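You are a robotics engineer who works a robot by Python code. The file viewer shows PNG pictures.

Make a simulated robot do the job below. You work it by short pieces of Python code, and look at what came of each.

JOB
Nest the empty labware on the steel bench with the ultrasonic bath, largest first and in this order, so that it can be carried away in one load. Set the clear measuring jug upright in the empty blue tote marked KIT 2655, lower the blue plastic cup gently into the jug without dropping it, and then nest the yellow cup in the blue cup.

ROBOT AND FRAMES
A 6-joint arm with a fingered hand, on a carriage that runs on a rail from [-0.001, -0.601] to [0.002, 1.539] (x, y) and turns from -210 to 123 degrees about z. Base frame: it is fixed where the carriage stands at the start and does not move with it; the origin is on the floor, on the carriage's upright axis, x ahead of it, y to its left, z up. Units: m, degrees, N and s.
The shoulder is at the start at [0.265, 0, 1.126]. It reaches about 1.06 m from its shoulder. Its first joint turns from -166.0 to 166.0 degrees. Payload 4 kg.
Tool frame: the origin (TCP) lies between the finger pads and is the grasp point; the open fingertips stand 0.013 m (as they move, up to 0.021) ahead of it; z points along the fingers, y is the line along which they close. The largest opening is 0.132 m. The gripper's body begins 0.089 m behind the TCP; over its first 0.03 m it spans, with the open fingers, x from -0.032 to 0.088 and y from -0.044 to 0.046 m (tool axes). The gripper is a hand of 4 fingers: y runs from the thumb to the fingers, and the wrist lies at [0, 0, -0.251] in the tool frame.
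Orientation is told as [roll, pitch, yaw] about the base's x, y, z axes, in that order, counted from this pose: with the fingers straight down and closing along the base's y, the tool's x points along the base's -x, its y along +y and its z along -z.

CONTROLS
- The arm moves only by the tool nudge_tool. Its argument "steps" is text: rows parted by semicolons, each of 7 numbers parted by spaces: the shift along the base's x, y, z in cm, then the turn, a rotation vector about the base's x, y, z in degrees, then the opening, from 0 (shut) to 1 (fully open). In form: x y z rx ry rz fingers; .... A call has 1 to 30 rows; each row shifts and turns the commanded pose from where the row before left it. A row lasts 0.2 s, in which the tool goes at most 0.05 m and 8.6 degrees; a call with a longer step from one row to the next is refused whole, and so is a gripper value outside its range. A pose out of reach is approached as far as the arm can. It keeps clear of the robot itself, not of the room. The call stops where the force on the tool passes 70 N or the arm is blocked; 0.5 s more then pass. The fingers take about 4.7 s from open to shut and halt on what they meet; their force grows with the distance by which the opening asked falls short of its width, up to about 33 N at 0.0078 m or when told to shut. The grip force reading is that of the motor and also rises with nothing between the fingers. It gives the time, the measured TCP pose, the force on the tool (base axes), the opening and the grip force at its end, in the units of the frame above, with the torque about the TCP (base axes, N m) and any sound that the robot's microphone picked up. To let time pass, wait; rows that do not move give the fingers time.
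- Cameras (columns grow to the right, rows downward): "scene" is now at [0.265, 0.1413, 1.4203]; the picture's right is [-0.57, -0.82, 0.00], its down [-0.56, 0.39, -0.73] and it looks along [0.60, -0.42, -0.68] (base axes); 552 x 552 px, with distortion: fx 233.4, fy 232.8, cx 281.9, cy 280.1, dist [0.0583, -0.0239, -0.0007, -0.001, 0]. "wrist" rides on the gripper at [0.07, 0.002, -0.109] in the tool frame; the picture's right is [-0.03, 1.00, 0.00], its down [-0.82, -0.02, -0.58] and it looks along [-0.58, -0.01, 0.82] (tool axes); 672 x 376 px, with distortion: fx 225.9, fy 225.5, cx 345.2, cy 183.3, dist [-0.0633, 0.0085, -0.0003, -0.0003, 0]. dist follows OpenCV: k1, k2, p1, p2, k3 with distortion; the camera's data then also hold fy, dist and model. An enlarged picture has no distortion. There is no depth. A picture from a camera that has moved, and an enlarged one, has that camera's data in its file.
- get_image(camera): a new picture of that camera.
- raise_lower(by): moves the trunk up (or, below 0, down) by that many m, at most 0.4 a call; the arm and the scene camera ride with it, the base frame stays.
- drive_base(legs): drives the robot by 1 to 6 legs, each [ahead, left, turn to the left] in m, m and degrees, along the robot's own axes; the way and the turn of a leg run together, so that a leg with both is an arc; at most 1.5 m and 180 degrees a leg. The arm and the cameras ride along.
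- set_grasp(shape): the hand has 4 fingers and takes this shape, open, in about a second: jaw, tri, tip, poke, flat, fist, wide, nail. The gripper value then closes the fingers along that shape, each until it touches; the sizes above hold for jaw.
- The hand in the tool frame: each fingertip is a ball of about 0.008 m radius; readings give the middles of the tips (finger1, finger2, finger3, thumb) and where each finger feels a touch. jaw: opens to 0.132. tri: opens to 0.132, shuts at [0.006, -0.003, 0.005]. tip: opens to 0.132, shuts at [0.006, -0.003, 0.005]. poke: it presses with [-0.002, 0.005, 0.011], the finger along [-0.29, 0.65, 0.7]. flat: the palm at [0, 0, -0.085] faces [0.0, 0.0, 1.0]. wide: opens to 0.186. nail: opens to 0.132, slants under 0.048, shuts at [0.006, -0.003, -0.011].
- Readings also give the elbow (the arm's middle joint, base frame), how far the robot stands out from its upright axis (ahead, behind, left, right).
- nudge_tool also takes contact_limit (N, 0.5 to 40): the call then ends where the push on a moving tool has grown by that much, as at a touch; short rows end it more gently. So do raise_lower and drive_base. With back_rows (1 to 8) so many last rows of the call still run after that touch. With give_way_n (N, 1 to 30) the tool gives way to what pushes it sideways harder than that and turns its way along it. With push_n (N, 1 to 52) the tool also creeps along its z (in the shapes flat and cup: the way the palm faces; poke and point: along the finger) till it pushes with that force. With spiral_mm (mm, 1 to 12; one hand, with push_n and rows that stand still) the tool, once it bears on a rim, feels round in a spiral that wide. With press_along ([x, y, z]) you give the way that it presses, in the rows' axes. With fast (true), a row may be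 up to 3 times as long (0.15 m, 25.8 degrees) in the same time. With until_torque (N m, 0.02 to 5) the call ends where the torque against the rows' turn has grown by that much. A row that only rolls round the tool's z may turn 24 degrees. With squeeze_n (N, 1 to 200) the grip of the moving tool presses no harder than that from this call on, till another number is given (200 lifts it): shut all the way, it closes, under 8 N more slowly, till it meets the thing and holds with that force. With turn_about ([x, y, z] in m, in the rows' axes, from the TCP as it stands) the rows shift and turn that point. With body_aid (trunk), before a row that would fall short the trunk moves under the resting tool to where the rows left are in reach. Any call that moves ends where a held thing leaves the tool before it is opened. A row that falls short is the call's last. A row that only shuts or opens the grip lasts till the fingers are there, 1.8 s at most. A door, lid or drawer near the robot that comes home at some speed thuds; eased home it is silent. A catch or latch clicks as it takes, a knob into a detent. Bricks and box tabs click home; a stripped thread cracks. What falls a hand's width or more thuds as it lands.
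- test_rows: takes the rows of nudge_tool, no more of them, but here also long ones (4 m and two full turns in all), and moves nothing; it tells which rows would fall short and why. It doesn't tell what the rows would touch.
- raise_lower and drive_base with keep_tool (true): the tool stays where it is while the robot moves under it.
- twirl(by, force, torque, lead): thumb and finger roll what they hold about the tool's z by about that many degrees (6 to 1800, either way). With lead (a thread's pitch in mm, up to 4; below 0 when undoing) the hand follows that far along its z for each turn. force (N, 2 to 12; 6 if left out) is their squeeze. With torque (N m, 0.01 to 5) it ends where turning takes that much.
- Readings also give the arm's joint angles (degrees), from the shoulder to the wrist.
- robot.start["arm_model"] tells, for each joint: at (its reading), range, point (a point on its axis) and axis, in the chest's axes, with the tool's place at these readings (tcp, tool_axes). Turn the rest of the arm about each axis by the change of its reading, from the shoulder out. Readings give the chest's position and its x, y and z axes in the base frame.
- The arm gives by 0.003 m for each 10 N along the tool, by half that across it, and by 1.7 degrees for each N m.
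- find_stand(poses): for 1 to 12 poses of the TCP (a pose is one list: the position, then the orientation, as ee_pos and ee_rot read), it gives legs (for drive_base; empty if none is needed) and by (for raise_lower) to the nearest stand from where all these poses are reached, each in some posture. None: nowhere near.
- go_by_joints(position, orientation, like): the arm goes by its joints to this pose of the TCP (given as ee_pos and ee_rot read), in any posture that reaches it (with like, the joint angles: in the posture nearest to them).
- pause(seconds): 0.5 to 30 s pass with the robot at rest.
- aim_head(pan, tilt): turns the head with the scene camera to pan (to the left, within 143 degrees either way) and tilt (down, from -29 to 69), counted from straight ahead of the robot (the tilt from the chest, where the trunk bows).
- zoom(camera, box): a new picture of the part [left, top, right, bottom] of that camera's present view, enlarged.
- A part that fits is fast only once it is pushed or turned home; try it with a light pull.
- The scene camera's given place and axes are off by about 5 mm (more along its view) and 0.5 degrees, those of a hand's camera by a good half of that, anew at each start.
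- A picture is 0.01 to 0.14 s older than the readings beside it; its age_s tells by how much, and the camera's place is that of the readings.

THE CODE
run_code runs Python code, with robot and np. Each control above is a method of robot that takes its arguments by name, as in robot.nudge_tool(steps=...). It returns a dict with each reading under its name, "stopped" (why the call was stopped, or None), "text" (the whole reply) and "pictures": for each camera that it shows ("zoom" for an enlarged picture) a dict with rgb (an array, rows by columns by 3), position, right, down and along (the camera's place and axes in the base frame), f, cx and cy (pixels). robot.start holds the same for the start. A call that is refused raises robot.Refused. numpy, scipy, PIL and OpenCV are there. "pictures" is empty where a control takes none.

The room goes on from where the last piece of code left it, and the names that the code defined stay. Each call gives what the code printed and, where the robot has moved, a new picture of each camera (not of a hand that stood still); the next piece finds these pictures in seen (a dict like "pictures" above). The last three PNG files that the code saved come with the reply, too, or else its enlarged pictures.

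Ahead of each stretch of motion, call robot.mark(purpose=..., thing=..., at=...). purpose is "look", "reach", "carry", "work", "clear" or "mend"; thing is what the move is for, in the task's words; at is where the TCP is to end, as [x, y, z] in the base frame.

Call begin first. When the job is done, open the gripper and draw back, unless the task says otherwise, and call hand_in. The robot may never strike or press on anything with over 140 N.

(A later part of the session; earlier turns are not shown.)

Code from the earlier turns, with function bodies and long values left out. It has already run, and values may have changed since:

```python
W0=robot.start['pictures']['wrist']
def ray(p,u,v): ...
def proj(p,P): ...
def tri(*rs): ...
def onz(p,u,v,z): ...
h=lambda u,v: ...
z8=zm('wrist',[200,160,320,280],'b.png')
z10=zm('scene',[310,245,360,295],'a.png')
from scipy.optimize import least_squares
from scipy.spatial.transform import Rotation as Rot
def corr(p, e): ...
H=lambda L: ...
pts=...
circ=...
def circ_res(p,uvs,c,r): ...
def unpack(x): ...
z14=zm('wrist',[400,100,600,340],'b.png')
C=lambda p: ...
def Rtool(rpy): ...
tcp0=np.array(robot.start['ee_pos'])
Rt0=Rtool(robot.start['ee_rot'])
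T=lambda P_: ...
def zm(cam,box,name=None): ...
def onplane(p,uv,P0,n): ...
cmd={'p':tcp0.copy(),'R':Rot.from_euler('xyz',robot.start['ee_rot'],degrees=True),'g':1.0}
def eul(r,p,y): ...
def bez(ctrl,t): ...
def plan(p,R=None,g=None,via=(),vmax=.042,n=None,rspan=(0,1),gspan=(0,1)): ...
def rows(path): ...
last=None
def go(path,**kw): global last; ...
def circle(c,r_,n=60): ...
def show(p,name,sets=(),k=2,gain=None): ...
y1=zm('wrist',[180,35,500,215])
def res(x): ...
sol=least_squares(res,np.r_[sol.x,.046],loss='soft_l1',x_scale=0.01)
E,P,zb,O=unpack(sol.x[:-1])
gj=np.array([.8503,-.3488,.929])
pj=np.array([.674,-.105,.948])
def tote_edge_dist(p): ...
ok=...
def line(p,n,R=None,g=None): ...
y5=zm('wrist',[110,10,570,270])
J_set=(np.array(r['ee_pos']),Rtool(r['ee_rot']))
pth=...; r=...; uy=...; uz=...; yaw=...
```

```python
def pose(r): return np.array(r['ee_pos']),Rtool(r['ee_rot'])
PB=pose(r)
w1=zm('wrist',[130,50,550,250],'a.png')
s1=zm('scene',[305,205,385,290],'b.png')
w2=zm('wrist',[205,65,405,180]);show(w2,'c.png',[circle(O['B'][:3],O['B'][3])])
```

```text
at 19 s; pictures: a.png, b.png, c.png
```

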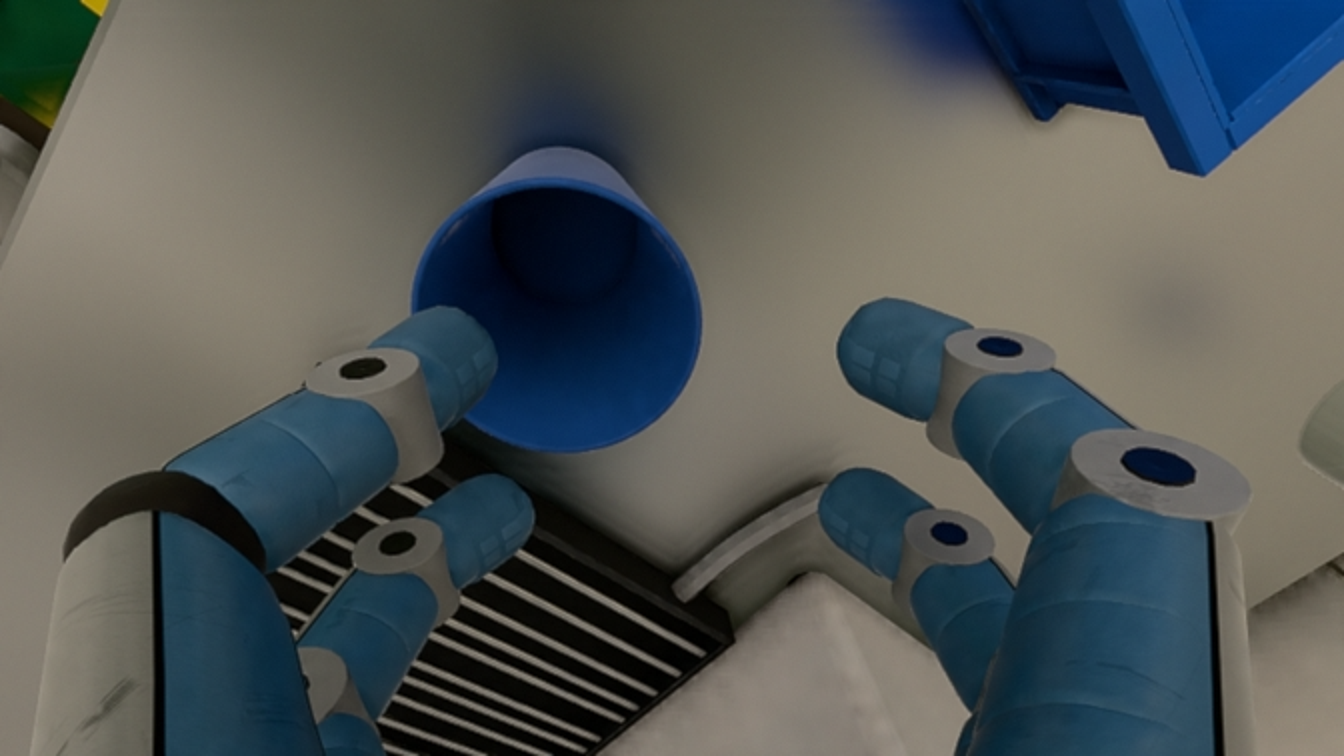

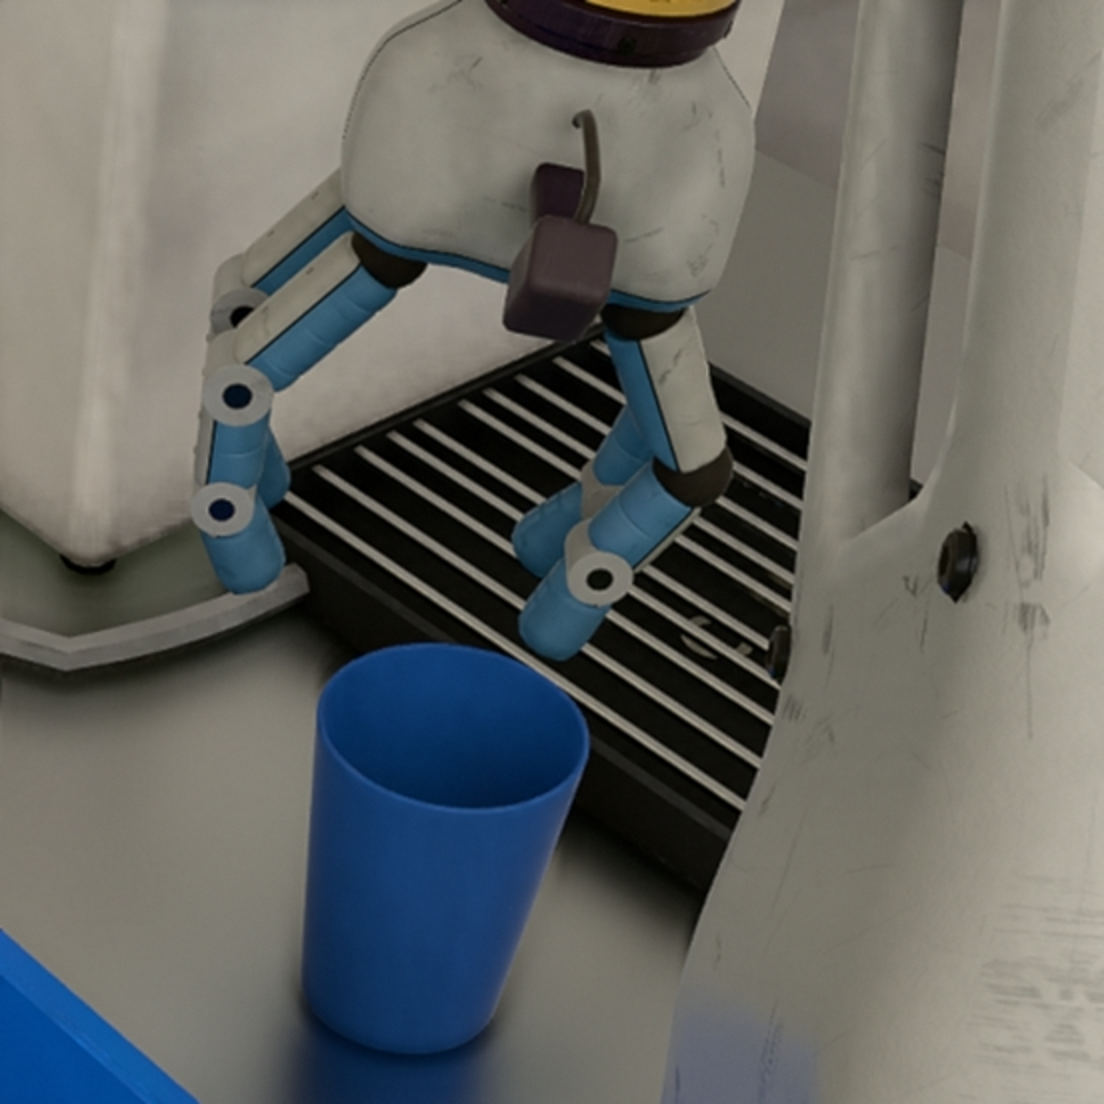

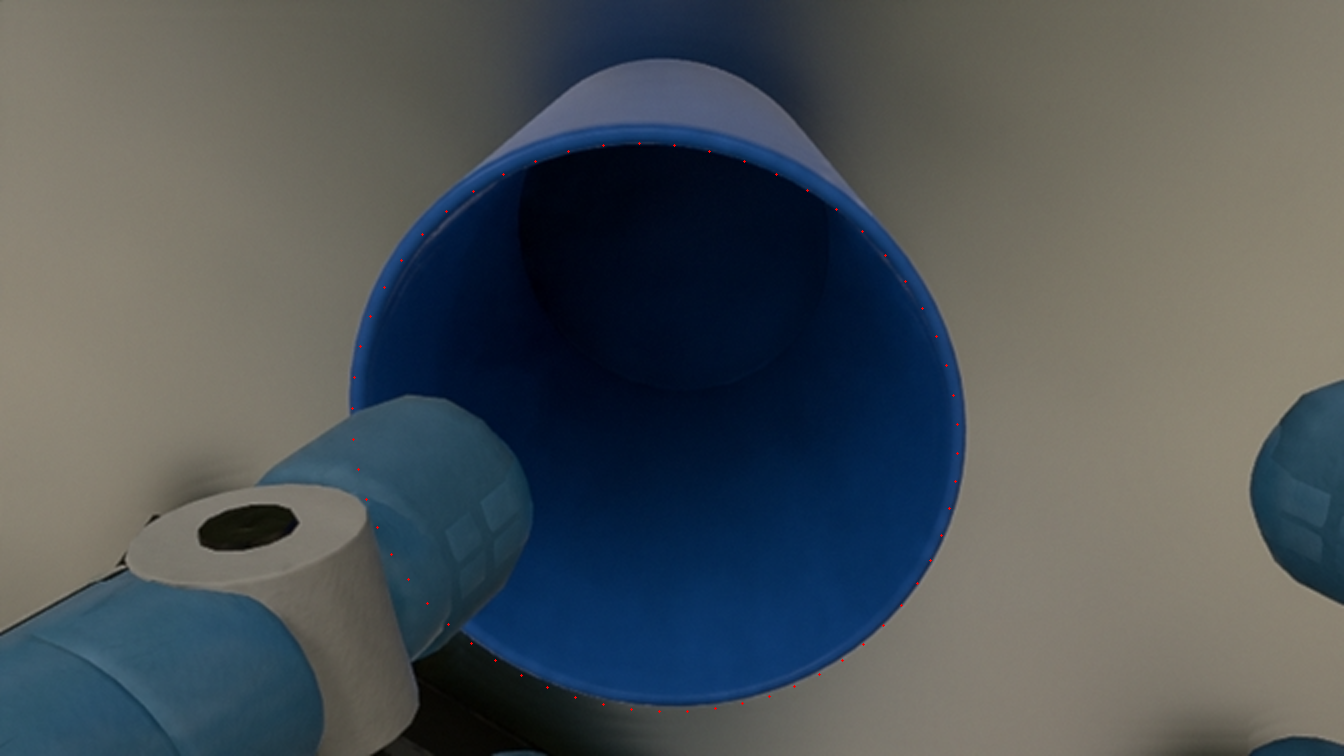

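```python
def TT(ps,P_): return ps[1].T@(P_-ps[0])
def fj(ps,p,uv,xt): return TT(ps,onplane(C(p),h(*uv),ps[0]+ps[1][:,0]*xt,ps[1][:,0]))
circ['Btop'].append((w2,H([(350,385),(364,305),(402,235),(470,173),(560,134),(650,123),(740,138),(830,183),(900,247),(950,335),(966,425),(945,535),(885,627),(800,682),(680,707),(580,692),(480,643)])))
circ['Bbot'].append((w2,H([(590,78),(625,63),(665,58),(710,65),(750,85)])))
circ['Jtop'].append((y5,[(180,232),(182,200),(192,167),(213,296),(250,330),(300,351),(340,356),(400,347),(450,320),(494,258),(496,228),(484,178),(462,140)])) if False else None
pts['tFR'].append((w1,h(1205,174)))
circ['Jflo']=[(y1,H([(524,260),(545,180),(795,205),(808,265),(785,345),(735,391),(665,406),(590,385),(540,328)]))]
res0=res
def res1(x):
    E,P,zb,O=unpack(x[:-1]);return np.r_[res0(x),(O['J'][2]-.9446)/.0005]
sol=least_squares(res1,sol.x,loss='soft_l1',x_scale=0.01)
E,P,zb,O=unpack(sol.x[:-1]);print(sol.cost);print(E);print(zb,O,sol.x[-1])
print('tri dip',TT(PB,tri(ray(C(w1),*h(1000,346)),ray(C(s1),*h(221,510)))[0]),'pip',TT(PB,tri(ray(C(w1),*h(1158,466)),ray(C(s1),*h(237,396)))[0]))
for nm,uv,xt in [('dip',(1000,346),.0255),('pip',(1158,466),.026),('dip2',(948,533),-.0105),('tdip',(362,368),.0265),('dip3',(397,543),-.0105),('dipR',(1056,357),.0255),('pipR',(1251,492),.026)]: print(nm,fj(PB,w1,uv,xt))
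P0=(tcp0,Rt0)
print('open',fj(P0,z14,(648,132),.0255),fj(P0,z14,(702,248),.026))
print('base',fj(PB,s1,(392,250),.018),fj(PB,s1,(645,300),.018),fj(PB,s1,(237,396),.026),fj(PB,s1,(221,510),.0255),fj(PB,s1,(599,579),.0265))
def fitc(p,uvs,z,r0=None):
    Q=np.array([onz(C(p),*uv,z) for uv in uvs])[:,:2]
    s=least_squares(lambda x:np.linalg.norm(Q-x[:2],axis=1)-x[2],np.r_[Q.mean(0),.04]);return s.x,np.abs(s.fun).max()
for z in (.898,.900,.902): print(z,fitc(w2,circ['Btop'][-1][1],z))
print('inner',fitc(w2,H([(650,144),(366,380),(950,425),(680,693),(480,190),(830,205)]),.9))
```

```text
42.71423547661005
{'s': array([-0.0049, -0.0068, -0.002 , -0.0093,  0.0134,  0.0072]), 'w': array([ 0.0042,  0.0045,  0.0033, -0.0019,  0.0012, -0.0021])}
0.7990897436147051 {'B': array([ 0.6867, -0.4004,  0.8996,  0.0374,  0.0296]), 'Y': array([ 0.9044, -0.0136,  0.8981,  0.037 ,  0.0301]), 'J': array([ 0.8561, -0.3476,  0.9446,  0.0598,  0.0505])} 0.048651176263851674
tri dip [ 0.0199  0.0543 -0.0127] pip [ 0.0204  0.059  -0.0471]
dip [ 0.0255  0.0483 -0.0261]
pip [ 0.026   0.0521 -0.0564]
dip2 [-0.0105  0.0497 -0.0219]
tdip [ 0.0265 -0.0363 -0.0309]
dip3 [-0.0105 -0.0452 -0.022 ]
dipR [ 0.0255  0.0541 -0.0299]
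pipR [ 0.026   0.0581 -0.0609]
open [ 0.0255  0.0629 -0.0288] [ 0.026   0.0529 -0.057 ]
base [ 0.018   0.0332 -0.0924] [ 0.018  -0.0273 -0.0935] [ 0.026   0.0592 -0.0497] [ 0.0255  0.0546 -0.0161] [ 0.0265 -0.041  -0.0204]
0.898 (array([ 0.6872, -0.4011,  0.0378]), np.float64(0.00027234776228136914))
0.9 (array([ 0.6867, -0.4004,  0.0374]), np.float64(0.0002691870394274584))
0.902 (array([ 0.6862, -0.3997,  0.0369]), np.float64(0.00026602631659043696))
inner (array([ 0.6865, -0.4004,  0.0353]), np.float64(0.0001053576216392127))
at 19 s; pictures: none, as the robot has not moved
```

```python
E['w']=np.zeros(6)
def TB(ps,Q): return np.atleast_2d(Q)@ps[1].T+ps[0]
show(y5,'a.png',[TB(J_set,circle([0,0,-.016],.060)),TB(J_set,circle([0,0,.125],.048))],gain=2)
def ballpts(p,c,rad):
    d=c-C(p)['position'];d/=np.linalg.norm(d);a=np.cross(d,[0,0,1.]);a/=np.linalg.norm(a);b=np.cross(d,a)
    th=np.linspace(0,2*np.pi,30);return c+rad*(np.outer(np.cos(th),a)+np.outer(np.sin(th),b))
show(w1,'b.png',[ballpts(w1,TB(PB,[sx*.018,sy*.0388,.005])[0],.008) for sx in(1,-1) for sy in (1,-1)])
for p,ps in ((W0,P0),(w1,PB),(y5,J_set)): print(TT(ps,p['position']),ps[1].T@p['right'],ps[1].T@p['along'])
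```

```text
[ 0.0691  0.0016 -0.1101] [-0.0259  0.9997  0.0001] [-0.5778 -0.0151  0.816 ]
[ 0.069   0.0031 -0.1112] [-0.0258  0.9998 -0.    ] [-0.5753 -0.0148  0.8178]
[ 0.0677  0.0024 -0.1099] [-0.0247  0.9997 -0.0009] [-0.5757 -0.0135  0.8176]
at 19 s; pictures: a.png, b.png
```

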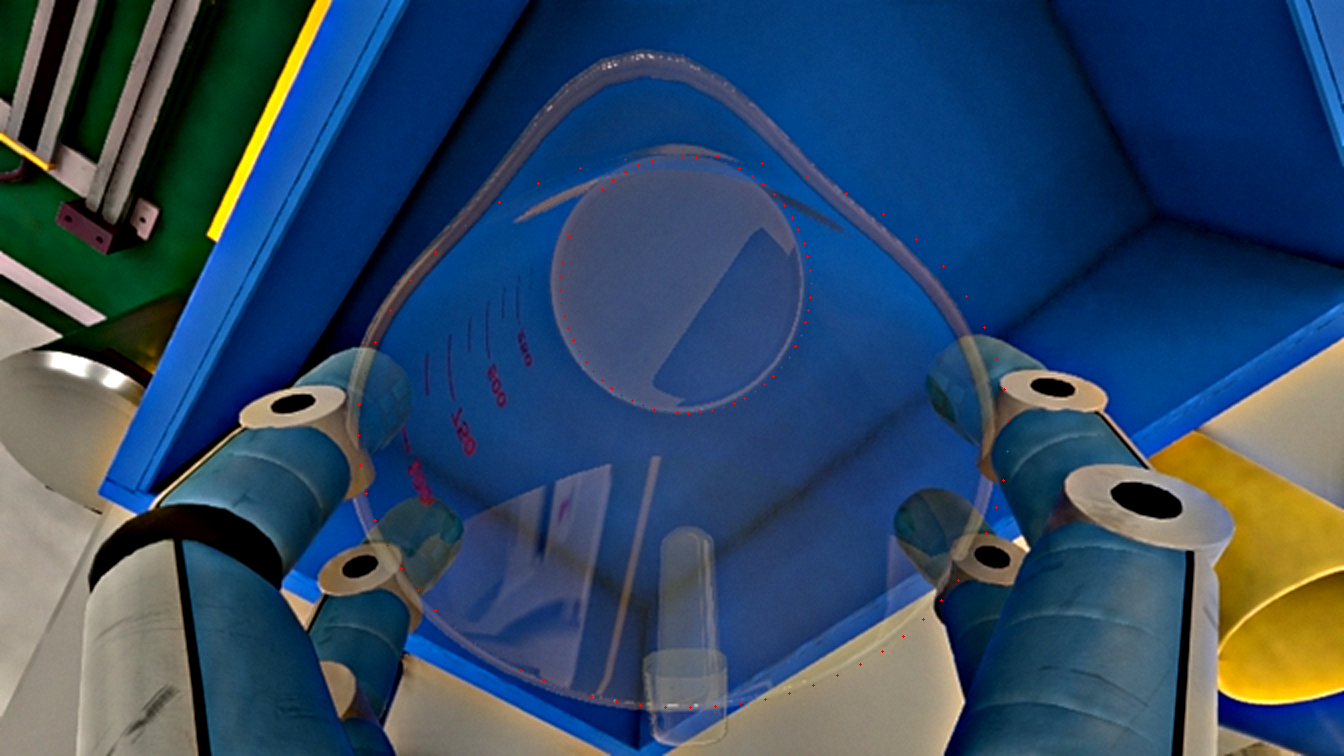

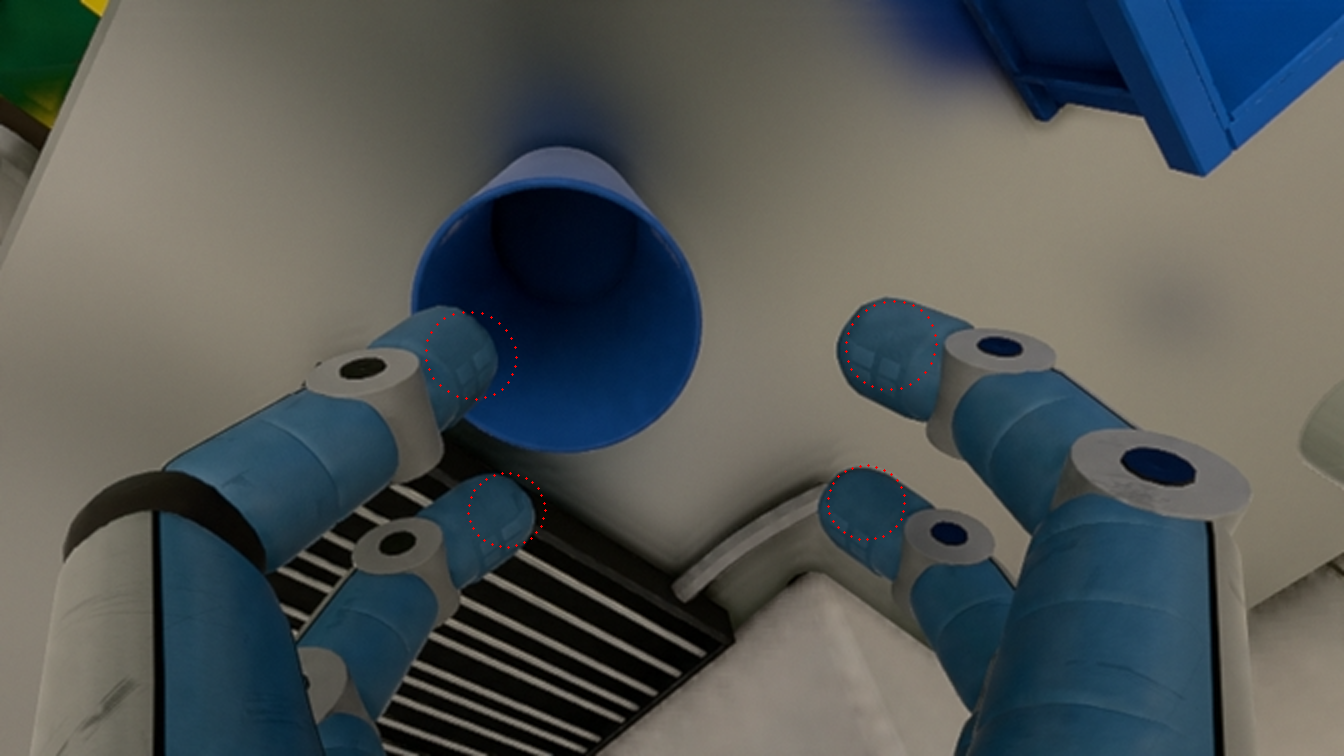

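```python
E['w']=np.array([.0018,0,0,0,0,0]);E['s']=np.array([0.0005,-0.0037,-0.0013,-0.01,0.0108,0.0077])
cm=np.array([.0695,.0022,-.1097])
def cpose(p,ps): return p['position']-ps[1]@cm,ps[1]
PBc=cpose(w1,PB);P0c=cpose(W0,P0);Jc=cpose(y5,J_set)
print(PBc[0],cmd['p'],P0c[0],Jc[0])
for xd in (.0255,.0265):
  print('xd',xd)
  print(' open',fj(P0c,z14,(648,132),xd),fj(P0c,z14,(702,248),xd+.001),'f3',fj(P0c,z8,(385,291),xd-.036))
  print(' jug ',fj(Jc,y5,(1053,387),xd),fj(Jc,y5,(1146,499),xd+.001),'f2',fj(Jc,y5,(990,556),xd-.036),'f3',fj(Jc,y5,(360,566),xd-.036),'th',fj(Jc,y5,(292,404),xd))
  print(' mid ',fj(PBc,w1,(1000,346),xd),fj(PBc,w1,(1158,466),xd+.001),'f2',fj(PBc,w1,(948,533),xd-.036),'f3',fj(PBc,w1,(397,543),xd-.036),'th',fj(PBc,w1,(362,368),xd))
for z in (.898,.900,.902): print(z,fitc(w2,circ['Btop'][-1][1],z))
print('bottom',fitc(w2,circ['Bbot'][-1][1]+H([(518,225),(828,245),(680,390),(570,345),(780,345)]),.802))
print('jug rim',fitc(y5,H([(355,390),(385,300),(352,490),(430,615),(520,677),(600,702),(770,698),(860,660),(992,490),(992,400),(950,290)]),.948))
print('jug floor',fitc(y5,H([(551,285),(565,225),(803,280),(790,225),(680,412),(590,375),(770,372)]),.8065))
```

```text
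[ 0.6987 -0.3832  0.9608] [ 0.6966 -0.3834  0.96  ] [0.5792 0.2325 1.157 ] [ 0.6751 -0.1068  0.9321]
xd 0.0255
 open [ 0.0255  0.0702 -0.0155] [ 0.0265  0.0581 -0.0489] f3 [-0.0105 -0.072  -0.0167]
 jug  [ 0.0255  0.0658 -0.0138] [ 0.0265  0.0593 -0.049 ] f2 [-0.0105  0.0637 -0.0158] f3 [-0.0105 -0.066  -0.015 ] th [ 0.0255 -0.0664 -0.0135]
 mid  [ 0.0255  0.0517 -0.0107] [ 0.0265  0.0557 -0.0466] f2 [-0.0105  0.0499 -0.0129] f3 [-0.0105 -0.0531 -0.0126] th [ 0.0255 -0.0484 -0.0132]
xd 0.0265
 open [ 0.0265  0.0687 -0.0176] [ 0.0275  0.0568 -0.0503] f3 [-0.0095 -0.071  -0.0179]
 jug  [ 0.0265  0.0644 -0.0159] [ 0.0275  0.058  -0.0505] f2 [-0.0095  0.0629 -0.0169] f3 [-0.0095 -0.0651 -0.0162] th [ 0.0265 -0.0648 -0.0157]
 mid  [ 0.0265  0.0507 -0.013 ] [ 0.0275  0.0545 -0.0481] f2 [-0.0095  0.0494 -0.0141] f3 [-0.0095 -0.0524 -0.0138] th [ 0.0265 -0.0472 -0.0154]
0.898 (array([ 0.6811, -0.3984,  0.0377]), np.float64(0.0002750737473410439))
0.9 (array([ 0.6807, -0.3977,  0.0373]), np.float64(0.0002718779525398632))
0.902 (array([ 0.6802, -0.397 ,  0.0368]), np.float64(0.0002686821577515888))
bottom (array([ 0.679 , -0.3967,  0.028 ]), np.float64(0.0009671138104597639))
jug rim (array([ 0.674 , -0.1062,  0.0601]), np.float64(0.0006629200555039391))
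jug floor (array([ 0.6728, -0.1059,  0.0483]), np.float64(0.00021261497095716175))
at 19 s; pictures: none, as the robot has not moved
```

```python
from scipy.optimize import fsolve
def finger(ytip):
    f=lambda x:np.array([.030,-.089])+sum(L*np.array([np.sin(a),np.cos(a)]) for L,a in zip((.049,.0345,.0217),(x[0],x[0]-x[1],x[0]-1.7*x[1])))-[ytip,.005]
    x=fsolve(f,[.4,.6]);J=[np.array([.030,-.089])]
    for L,a in zip((.049,.0345,.0217),(x[0],x[0]-x[1],x[0]-1.7*x[1])): J.append(J[-1]+L*np.array([np.sin(a),np.cos(a)]))
    return np.array(J)
print(finger(.0388),finger(.01))
def hand_spheres(ytip):
    J=finger(ytip);S=[]
    for sx in(1,-1):
        for sy in(1,-1):
            for i,rad in enumerate((.010,.009,.0085)):
                for t in np.linspace(0,1,9):
                    q=J[i]*(1-t)+J[i+1]*t;S.append([sx*.018,sy*q[0],q[1],rad])
            S.append([sx*.035,sy*.046,-.085,0])
    return np.array(S)
Jxy=np.array([.6735,-.1060]);JZ0,JZ1=.8065,.948
def jug_clear(Pw,rad):
    rr=np.linalg.norm(Pw[:,:2]-Jxy,axis=1);z=Pw[:,2]
    ri=.048+(.058-.048)*(z-JZ0)/(JZ1-JZ0)
    return np.where(z<=JZ1,ri-rr,np.hypot(rr-.059,z-JZ1)-.001)-rad
cupP=np.r_[circle([0,0,0],.0373),circle([0,0,-.1],.029)]
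for al in (5,10):
  for ph in (0,5,10,15):
    Rg=Rtool([al,0,yaw]);tipmid=uy*.0302-uz*(.007+.0108*np.tan(np.radians(al)));pg=tipmid-Rg[:,2]*.005
    cT=(cupP-pg)@Rg;Rp=Rtool([al+ph,0,yaw]);S=hand_spheres(.0105)
    cw=cT@Rp.T;z0=JZ0-cw[:,2].min();best=None
    for s in np.arange(-.01,.04,.0005):
        p=np.r_[Jxy,z0]+uy*s
        a=min(jug_clear(S[:,:3]@Rp.T+p+uz*dz,S[:,3]).min() for dz in (0,.01,.02,.03));b=jug_clear(cw+p,0).min()
        if best is None or min(a,b)>best[0]: best=(min(a,b),s,z0,(cw[60:].mean(0)+p-np.r_[Jxy,0])@uy)
    print(al,ph,np.array(best))
```

```text
[[ 0.03   -0.089 ]
 [ 0.0555 -0.0471]
 [ 0.0511 -0.0129]
 [ 0.0388  0.005 ]] [[ 0.03   -0.089 ]
 [ 0.04   -0.041 ]
 [ 0.0262 -0.0094]
 [ 0.01    0.005 ]]
5 0 [-0.002   0.01    0.9035 -0.0198]
5 5 [ 0.001   0.0135  0.9083 -0.0077]
5 10 [0.0034 0.0155 0.9123 0.003 ]
5 15 [0.0056 0.0165 0.9154 0.0129]
10 0 [ 0.0001  0.012   0.9025 -0.0173]
10 5 [ 0.0032  0.015   0.9072 -0.0059]
10 10 [0.0051 0.0165 0.9112 0.0043]
10 15 [0.0052 0.0185 0.9143 0.015 ]
at 19 s; pictures: none, as the robot has not moved
```

```python
al=12
Bc=np.array([.6803,-.3974,.901])-(PBc[0]-cmd['p'])
Rg=Rtool([al,0,yaw]);gB=Bc+uy*.0302-uz*(.0075+.0108*np.tan(np.radians(al)))-Rg[:,2]*.005
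print(gB)
robot.mark(purpose='reach',thing='blue plastic cup',at=gB.tolist())
pth=[(a,b,.16) for a,b,_ in plan(gB,eul(al,0,yaw),via=[gB+uz*.03],n=10,rspan=(0,.7))]
r=go(pth)
w3=zm('wrist',[150,50,500,250],'a.png');s3=zm('scene',[305,220,375,290],'b.png');PB3=pose(r)
```

```text
[ 0.6988 -0.377   0.8953]
stopped: None
clock: 21.3
ee_pos: [0.7, -0.3757, 0.8965]
ee_rot: [11.8, 0.0, -45.1]
wrist_force: [0.1, -0.2, 0.6]
torque: [0.01, 0.02, 0.0]
grip_width: 0.0202
finger_force: 0.0
shape: jaw
fingertips: [[0.018, 0.0173, 0.0051], [-0.0187, 0.0181, 0.0052], [-0.0176, -0.0189, 0.0055], [0.0188, -0.0184, 0.0048]]
joint angles: [45.9, 41.7, 0.0, 100.7, 18.7, 39.3, -105.5]
joints allow a turn about the tool's z of: [270.0, -60.0]
at 21 s; pictures: scene, wrist, a.png, b.png
```

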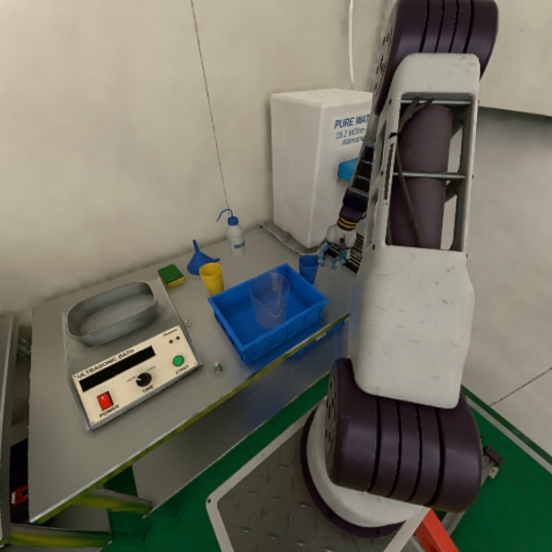

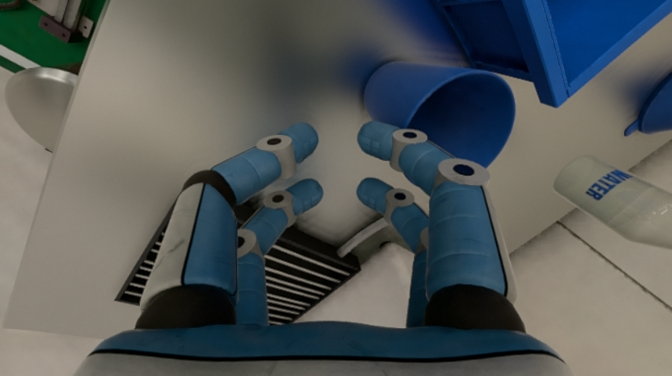

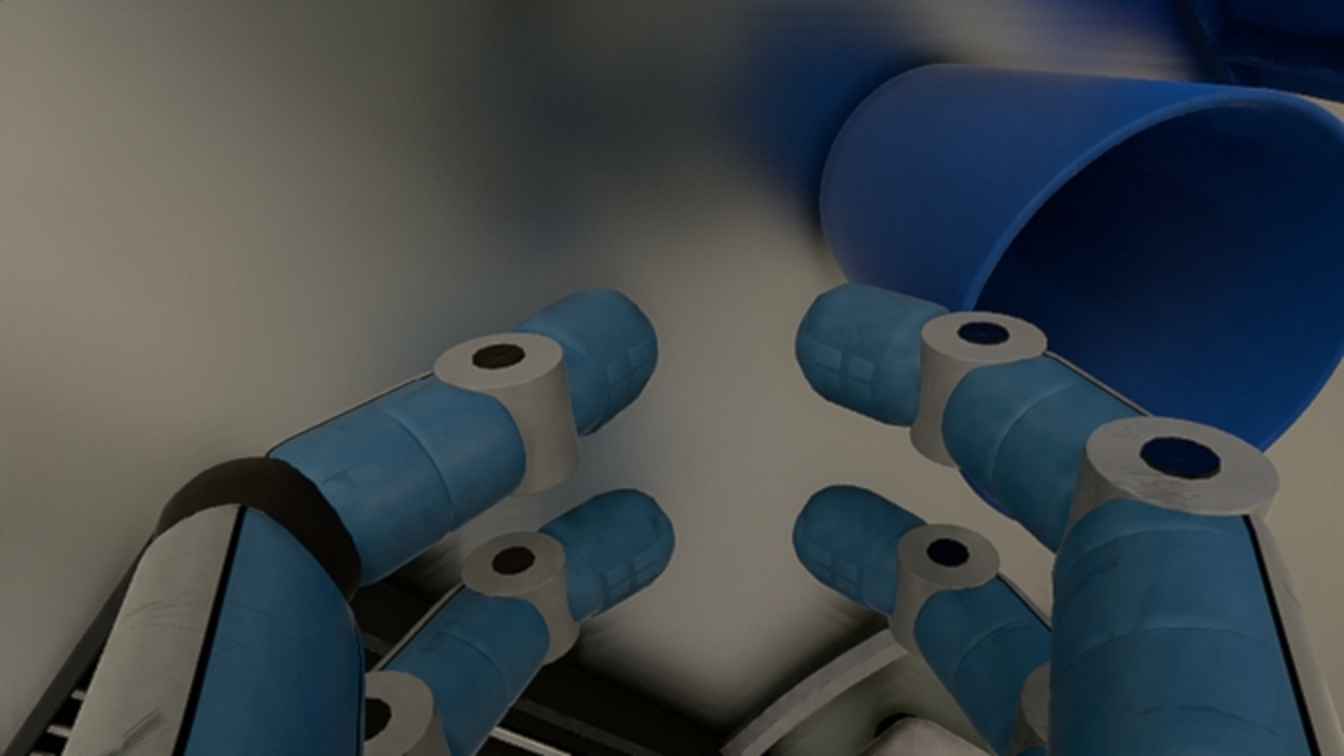

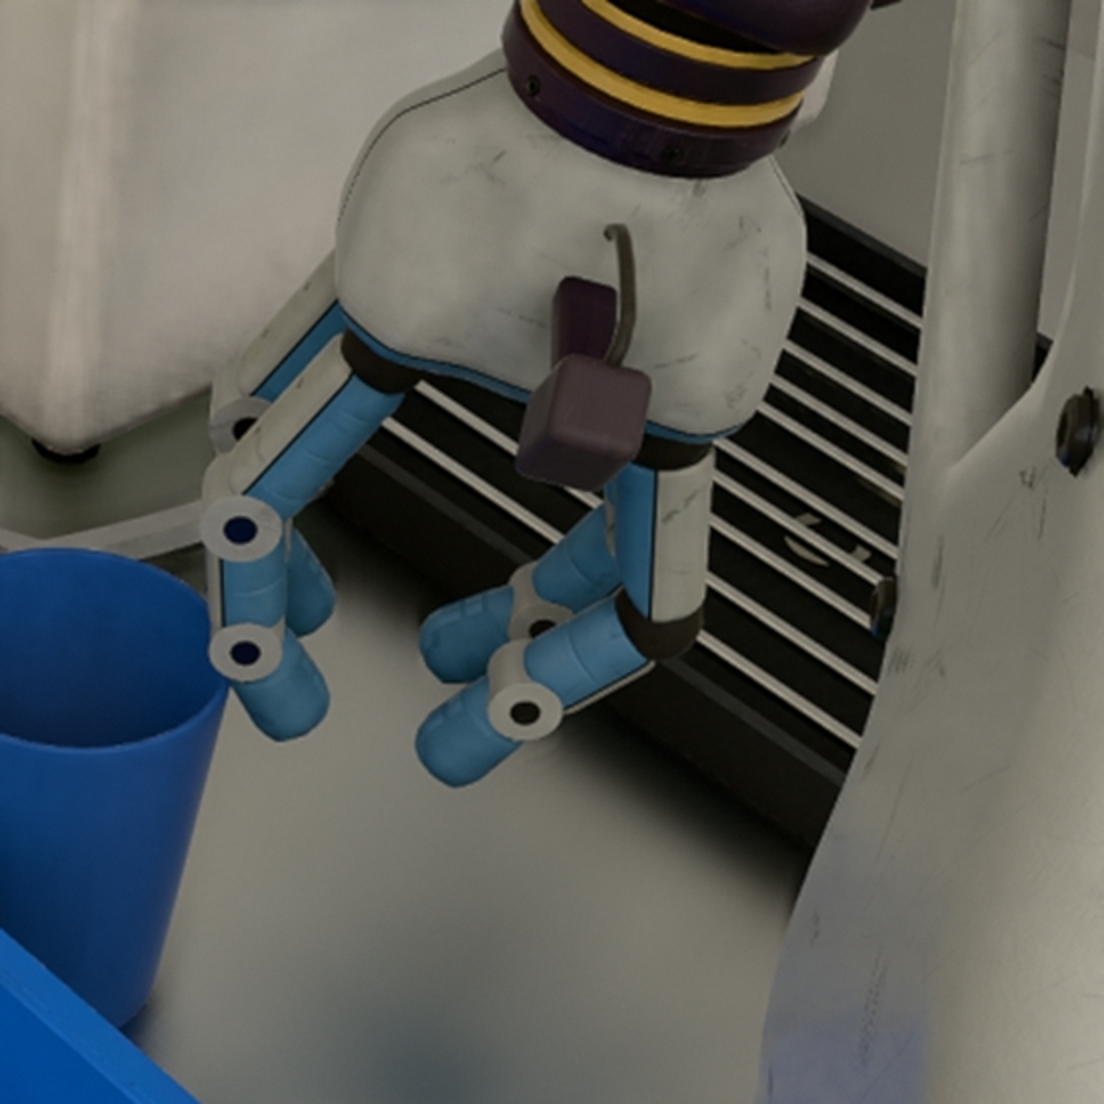

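```python
print(last['text'])
w4=zm('wrist',[330,50,560,190],'a.png');s4=zm('scene',[285,240,340,295],'b.png')
```

```text
clock: 21.3
ee_pos: [0.7, -0.3757, 0.8965]
ee_rot: [11.8, 0.0, -45.1]
wrist_force: [0.1, -0.2, 0.6]
torque: [0.01, 0.02, 0.0]
grip_width: 0.0202
finger_force: 0.0
shape: jaw
fingertips: [[0.018, 0.0173, 0.0051], [-0.0187, 0.0181, 0.0052], [-0.0176, -0.0189, 0.0055], [0.0188, -0.0184, 0.0048]]
joint angles: [45.9, 41.7, 0.0, 100.7, 18.7, 39.3, -105.5]
elbow: [0.4805, -0.2237, 1.4157]
joints allow a turn about the tool's z of: [270.0, -60.0]
trunk travel left (down, up): [-0.442, 0.187]
robot x, y, heading: [-0.0023, -0.0006, -0.3]
stands out: [0.755, 0.3, 1.769, 0.831]
chest position: [0.2663, -0.0003, 1.1257]
chest axes: [[1.0, 0.0, -0.0001], [0.0, 1.0, 0.0], [0.0001, 0.0, 1.0]]
head pan, tilt: [-34.8, 43.0]
at 21 s; pictures: a.png, b.png
```

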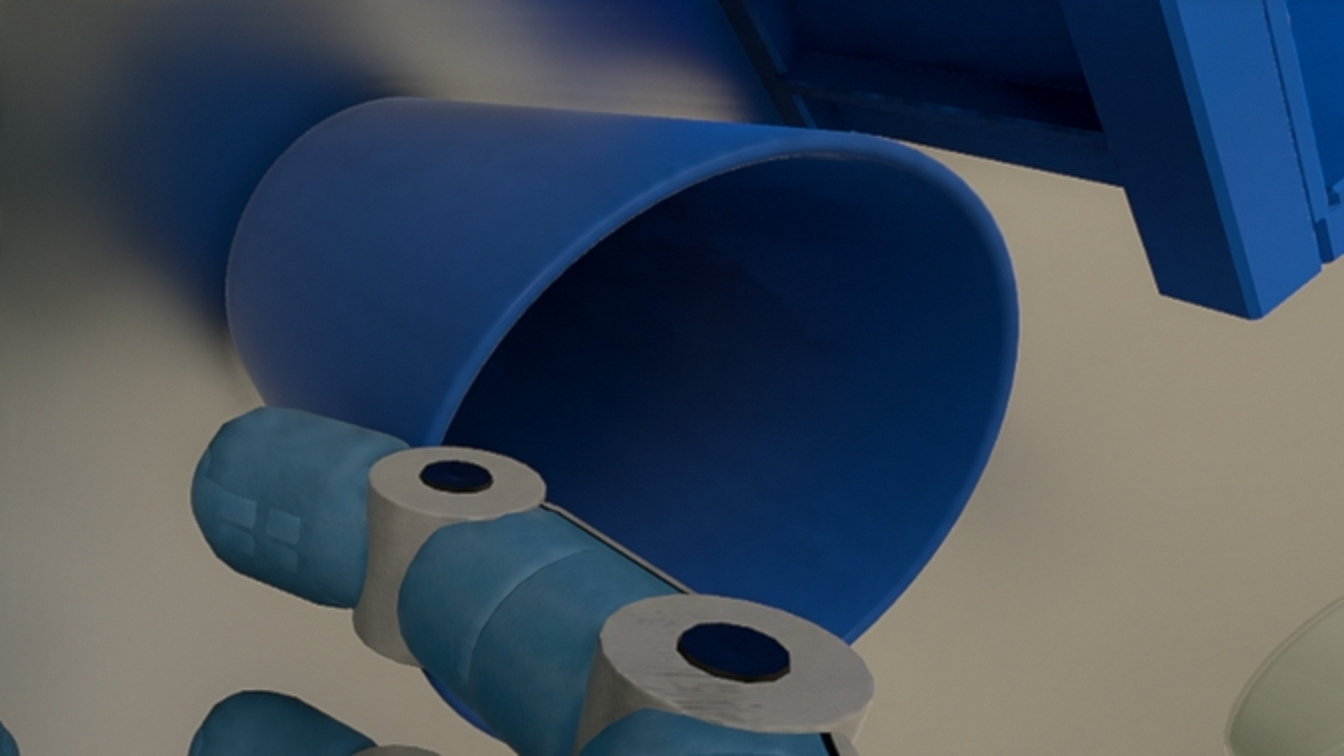

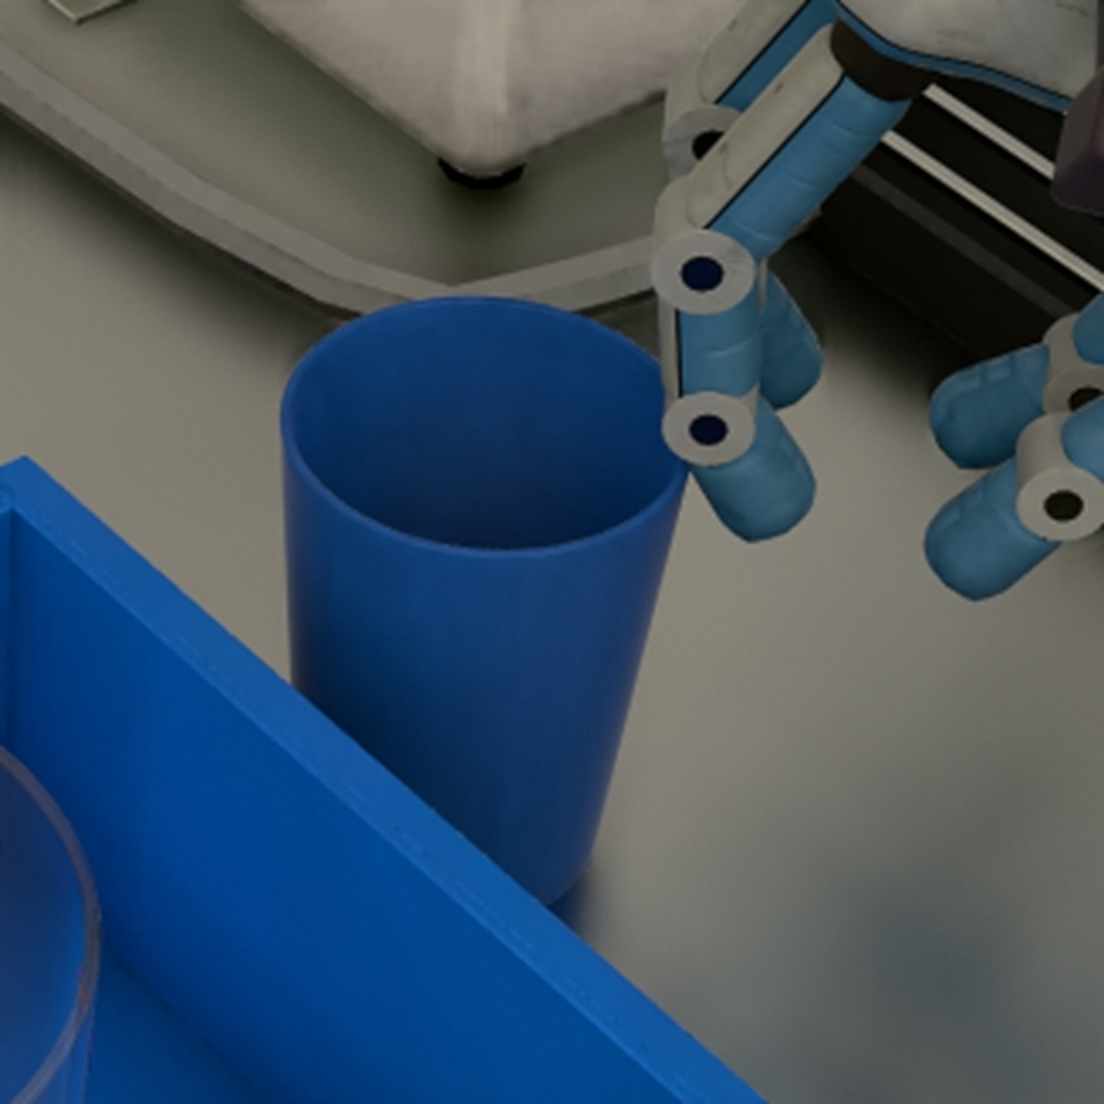

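```python
PB3c=cpose(w4,PB3);print(PB3c[0],cmd['p'])
rimw=H([(440,405),(500,312),(600,215),(720,153),(850,132),(930,155),(990,215),(1019,320),(1000,440),(945,545),(870,628),(440,695)])
for z in (.899,.901,.903): print(z,fitc(w4,rimw,z))
bw=H([(226,290),(238,220),(275,160),(330,115),(240,355)])
for z in (.799,.801,.803):
    Q=np.array([onz(C(w4),*uv,z) for uv in bw])[:,:2];s=least_squares(lambda x:np.linalg.norm(Q-x,axis=1)-.029,[.74,-.32]);print('bot',z,s.x,s.fun)
rs=H([(281,420),(300,360),(370,312),(470,296),(570,311),(640,350),(650,515),(590,547),(510,558),(410,541),(320,490)])
print('scene new',fitc(s4,rs,.899),'old',fitc(z10,circ['Btop'][0][1],.899))
print(fj(PB3c,w3,(983,333),.0258),fj(PB3c,w3,(1180,457),.0268),fj(PB3c,w3,(947,552),-.0102),fj(PB3c,w3,(513,560),-.0102),finger(.0183))
print('tote corner',onz(C(w4),*h(1257,317),.888),onz(C(w1),*h(1205,174),.888))
```

```text
[ 0.7002 -0.3757  0.8952] [ 0.6988 -0.377   0.8953]
0.899 (array([ 0.7393, -0.317 ,  0.0374]), np.float64(0.00038052959993840896))
0.901 (array([ 0.7374, -0.3174,  0.0367]), np.float64(0.0003732375073418545))
0.903 (array([ 0.7354, -0.3178,  0.0359]), np.float64(0.0003659454146924812))
bot 0.799 [ 0.7385 -0.3162] [-0.      0.0002 -0.     -0.0001 -0.0001]
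bot 0.801 [ 0.7378 -0.3163] [-0.      0.0002 -0.     -0.0001 -0.0001]
bot 0.803 [ 0.7372 -0.3164] [ 0.      0.0003 -0.     -0.0002 -0.0002]
scene new (array([ 0.7379, -0.3175,  0.0367]), np.float64(0.0006517745094473532)) old (array([ 0.6813, -0.3986,  0.0367]), np.float64(0.0004155493678414737))
[ 0.0258  0.0335 -0.0093] [ 0.0268  0.0449 -0.0427] [-0.0102  0.0325 -0.011 ] [-0.0102 -0.0363 -0.0107] [[ 0.03   -0.089 ]
 [ 0.0455 -0.0425]
 [ 0.034  -0.01  ]
 [ 0.0183  0.005 ]]
tote corner [ 0.7906 -0.2513  0.888 ] [ 0.7904 -0.2504  0.888 ]
at 21 s; pictures: none, as the robot has not moved
```

```python
Bc=np.array([.7385,-.3170,.8998])-(PB3c[0]-cmd['p'])
gB=Bc+uy*.0302-uz*(.0075+.0108*np.tan(np.radians(al)))-Rg[:,2]*.005
p0=cmd['p'].copy()
pth=plan(gB,via=[p0+uz*.05-uy*.004,p0+uz*.065,gB+uz*.065,gB+uz*.055],n=13)
def cup_clear(Pw,rad,c):
    rr=np.linalg.norm(Pw[:,:2]-c[:2],axis=1);dz=Pw[:,2]-c[2]
    return np.where(dz<0,np.abs(rr-(.0363+.083*dz)),np.hypot(rr-.0363,dz))-.001-rad
S=hand_spheres(.0183);cl=[]
pp=[p0]+[a for a,_,_ in pth]
for a,b in zip(pp[:-1],pp[1:]): cl.append(min(cup_clear(S[:,:3]@Rg.T+a+(b-a)*t,S[:,3],Bc).min() for t in (.25,.5,.75,1)))
print(gB,np.array(cl))
if min(cl[2:])>.002:
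    robot.mark(purpose='mend',thing='blue plastic cup',at=gB.tolist())
    r=go(pth);PB4=pose(r);w5=zm('wrist',[130,20,500,250],'a.png')
```

```text
[ 0.7577 -0.2977  0.895 ] [-0.0011  0.0015  0.0072  0.017   0.0294  0.0347  0.0337  0.0319  0.0237
  0.0095  0.0048  0.0041  0.0039]
stopped: None
clock: 24.2
ee_pos: [0.7582, -0.2974, 0.8972]
ee_rot: [11.8, 0.0, -45.1]
wrist_force: [-0.7, -0.3, -0.4]
torque: [0.01, -0.02, -0.01]
grip_width: 0.0205
finger_force: 0.1
shape: jaw
fingertips: [[0.018, 0.0173, 0.0051], [-0.0187, 0.0181, 0.0052], [-0.0176, -0.0189, 0.0055], [0.0188, -0.0184, 0.0048]]
joint angles: [36.0, 41.1, 0.0, 102.0, 19.5, 36.7, -96.6]
joints allow a turn about the tool's z of: [270.0, -70.0]
at 24 s; pictures: scene, wrist, a.png
```

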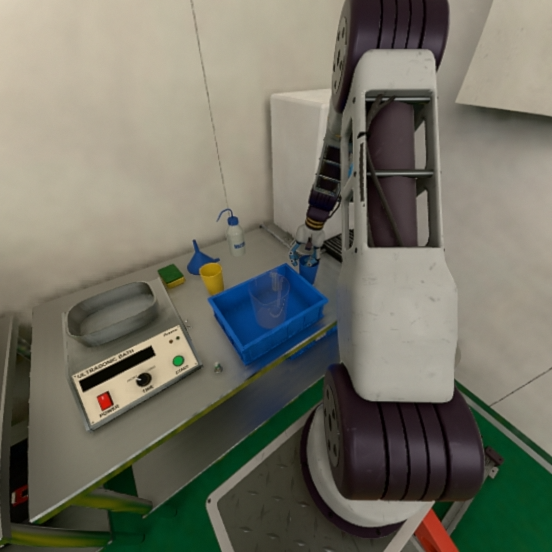

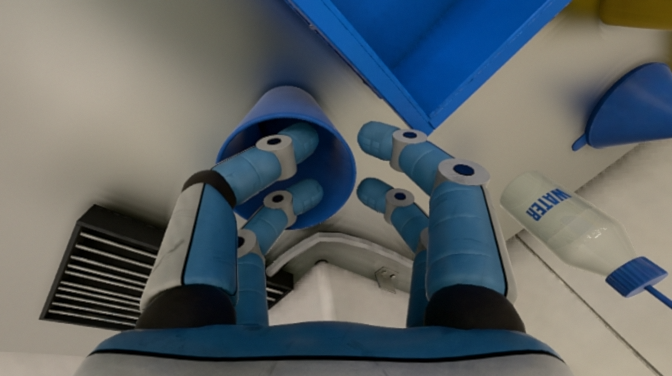

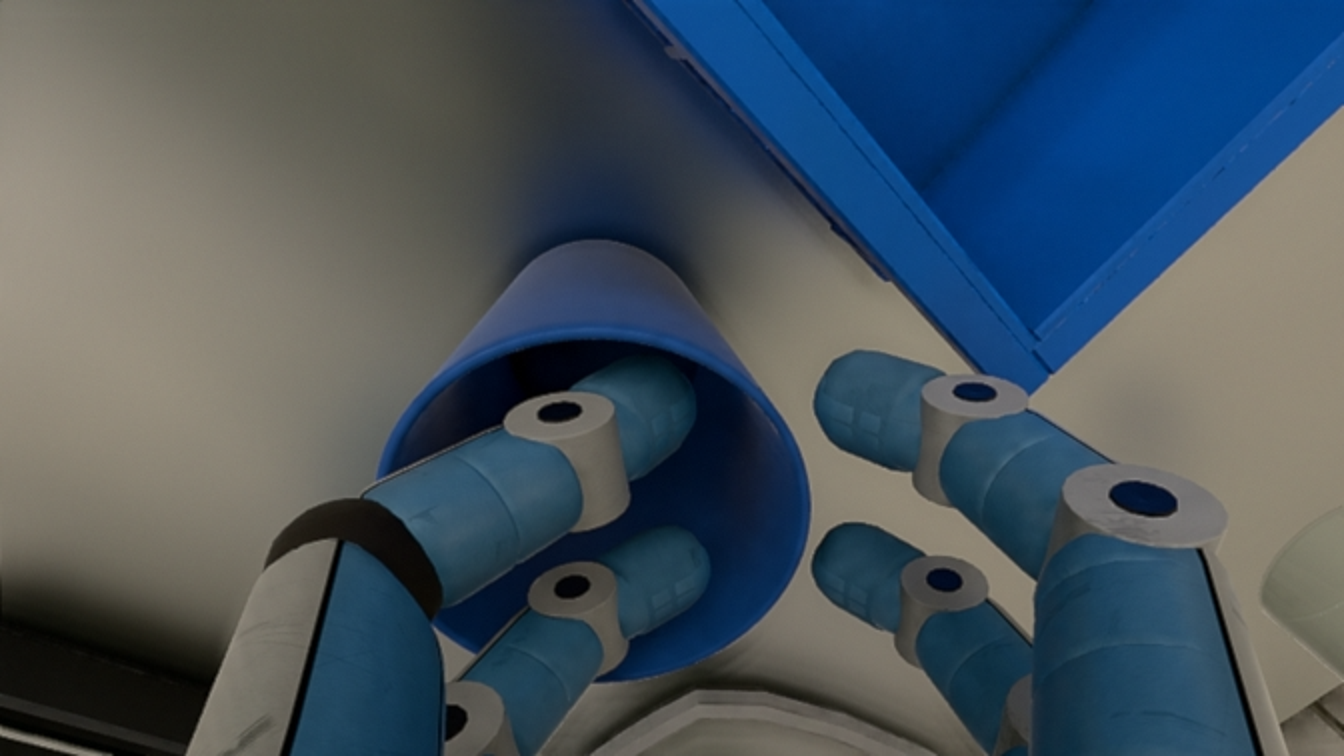

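```python
cr=np.array([-.0255,.9997,-.0003]);ca=np.array([-.5763,-.0145,.8171]);ca/=np.linalg.norm(ca);cr-=ca*(cr@ca);cr/=np.linalg.norm(cr);cd=np.cross(ca,cr)
def toolcam(p):
    q=dict(p);q['position']=cm+cr*.0018;q['right'],q['down'],q['along']=cr,cd,ca;return q
def c3(c,ax,rad,n=720):
    a=np.cross(ax,[1.,0,0]);a/=np.linalg.norm(a);b=np.cross(ax,a);th=np.linspace(0,2*np.pi,n,endpoint=False)
    return c+rad*(np.outer(np.cos(th),a)+np.outer(np.sin(th),b))
def cres(q,uvs,Pn):
    Cc=proj(q,Pn);n=len(Cc);o=[]
    for uv in uvs:
        i=np.linalg.norm(Cc-uv,axis=1).argmin();t=Cc[(i+1)%n]-Cc[i-1];t/=np.linalg.norm(t);e=np.array(uv)-Cc[i];o.append(e[0]*t[1]-e[1]*t[0])
    return o
def axis(x): return Rot.from_rotvec([x[3],x[4],0]).apply([0,0,1.])
def fitcup(p,top,bot,rt=.0371,rb=.029,Hh=.099):
    q=toolcam(p)
    s=least_squares(lambda x:cres(q,top,c3(x[:3],axis(x),rt))+cres(q,bot,c3(x[:3]+axis(x)*Hh,axis(x),rb)),[0,-.028,-.01,.2,0],x_scale=[.01]*3+[.1]*2)
    print('rim centre (tool)',s.x[:3],'tilt',np.degrees(s.x[3:]),'res',np.abs(s.fun).max());return s.x
xB=fitcup(w5,H([(380,462),(405,410),(460,363),(520,335),(590,325),(660,334),(730,366),(785,420),(811,505),(795,575),(750,632),(690,668),(620,682),(450,637)]),H([(545,254),(570,243),(600,239),(635,246),(665,263)]))
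print('expected',Rg.T@(Bc-gB))
if np.linalg.norm(xB[:3]-Rg.T@(Bc-gB))<.003:
    robot.mark(purpose='reach',thing='blue plastic cup',at=gB.tolist())
    r=go([(cmd['p'],cmd['R'],0)]*2,squeeze_n=15);w6=zm('wrist',[130,20,500,250],'a.png')
```

```text
rim centre (tool) [ 0.001  -0.0275 -0.0098] tilt [11.5167  0.3976] res 1.09715580020508
expected [-0.     -0.0275 -0.0109]
stopped: None
clock: 25.8
ee_pos: [0.758, -0.2977, 0.8981]
ee_rot: [11.4, 0.0, -45.2]
wrist_force: [-0.9, -0.1, 0.8]
mean force: [-0.39, -0.04, 0.37]
torque: [-0.05, 0.13, -0.02]
grip_width: 0.0024
finger_force: 15.0
shape: jaw
fingertips: [[0.0183, 0.0086, 0.0052], [-0.0178, 0.0083, 0.0048], [-0.0178, -0.0087, 0.0054], [0.0179, -0.0065, 0.0044]]
touch: [[0.0167, 0.0042, 0.0039], [-0.0163, 0.0041, 0.0029], [-0.0223, -0.0071, 0.011], [0.0196, -0.0025, 0.0064]]
joint angles: [36.0, 41.0, 0.0, 102.0, 19.2, 36.7, -96.2]
joints allow a turn about the tool's z of: [270.0, -70.0]
at 26 s; pictures: scene, wrist, a.png
```

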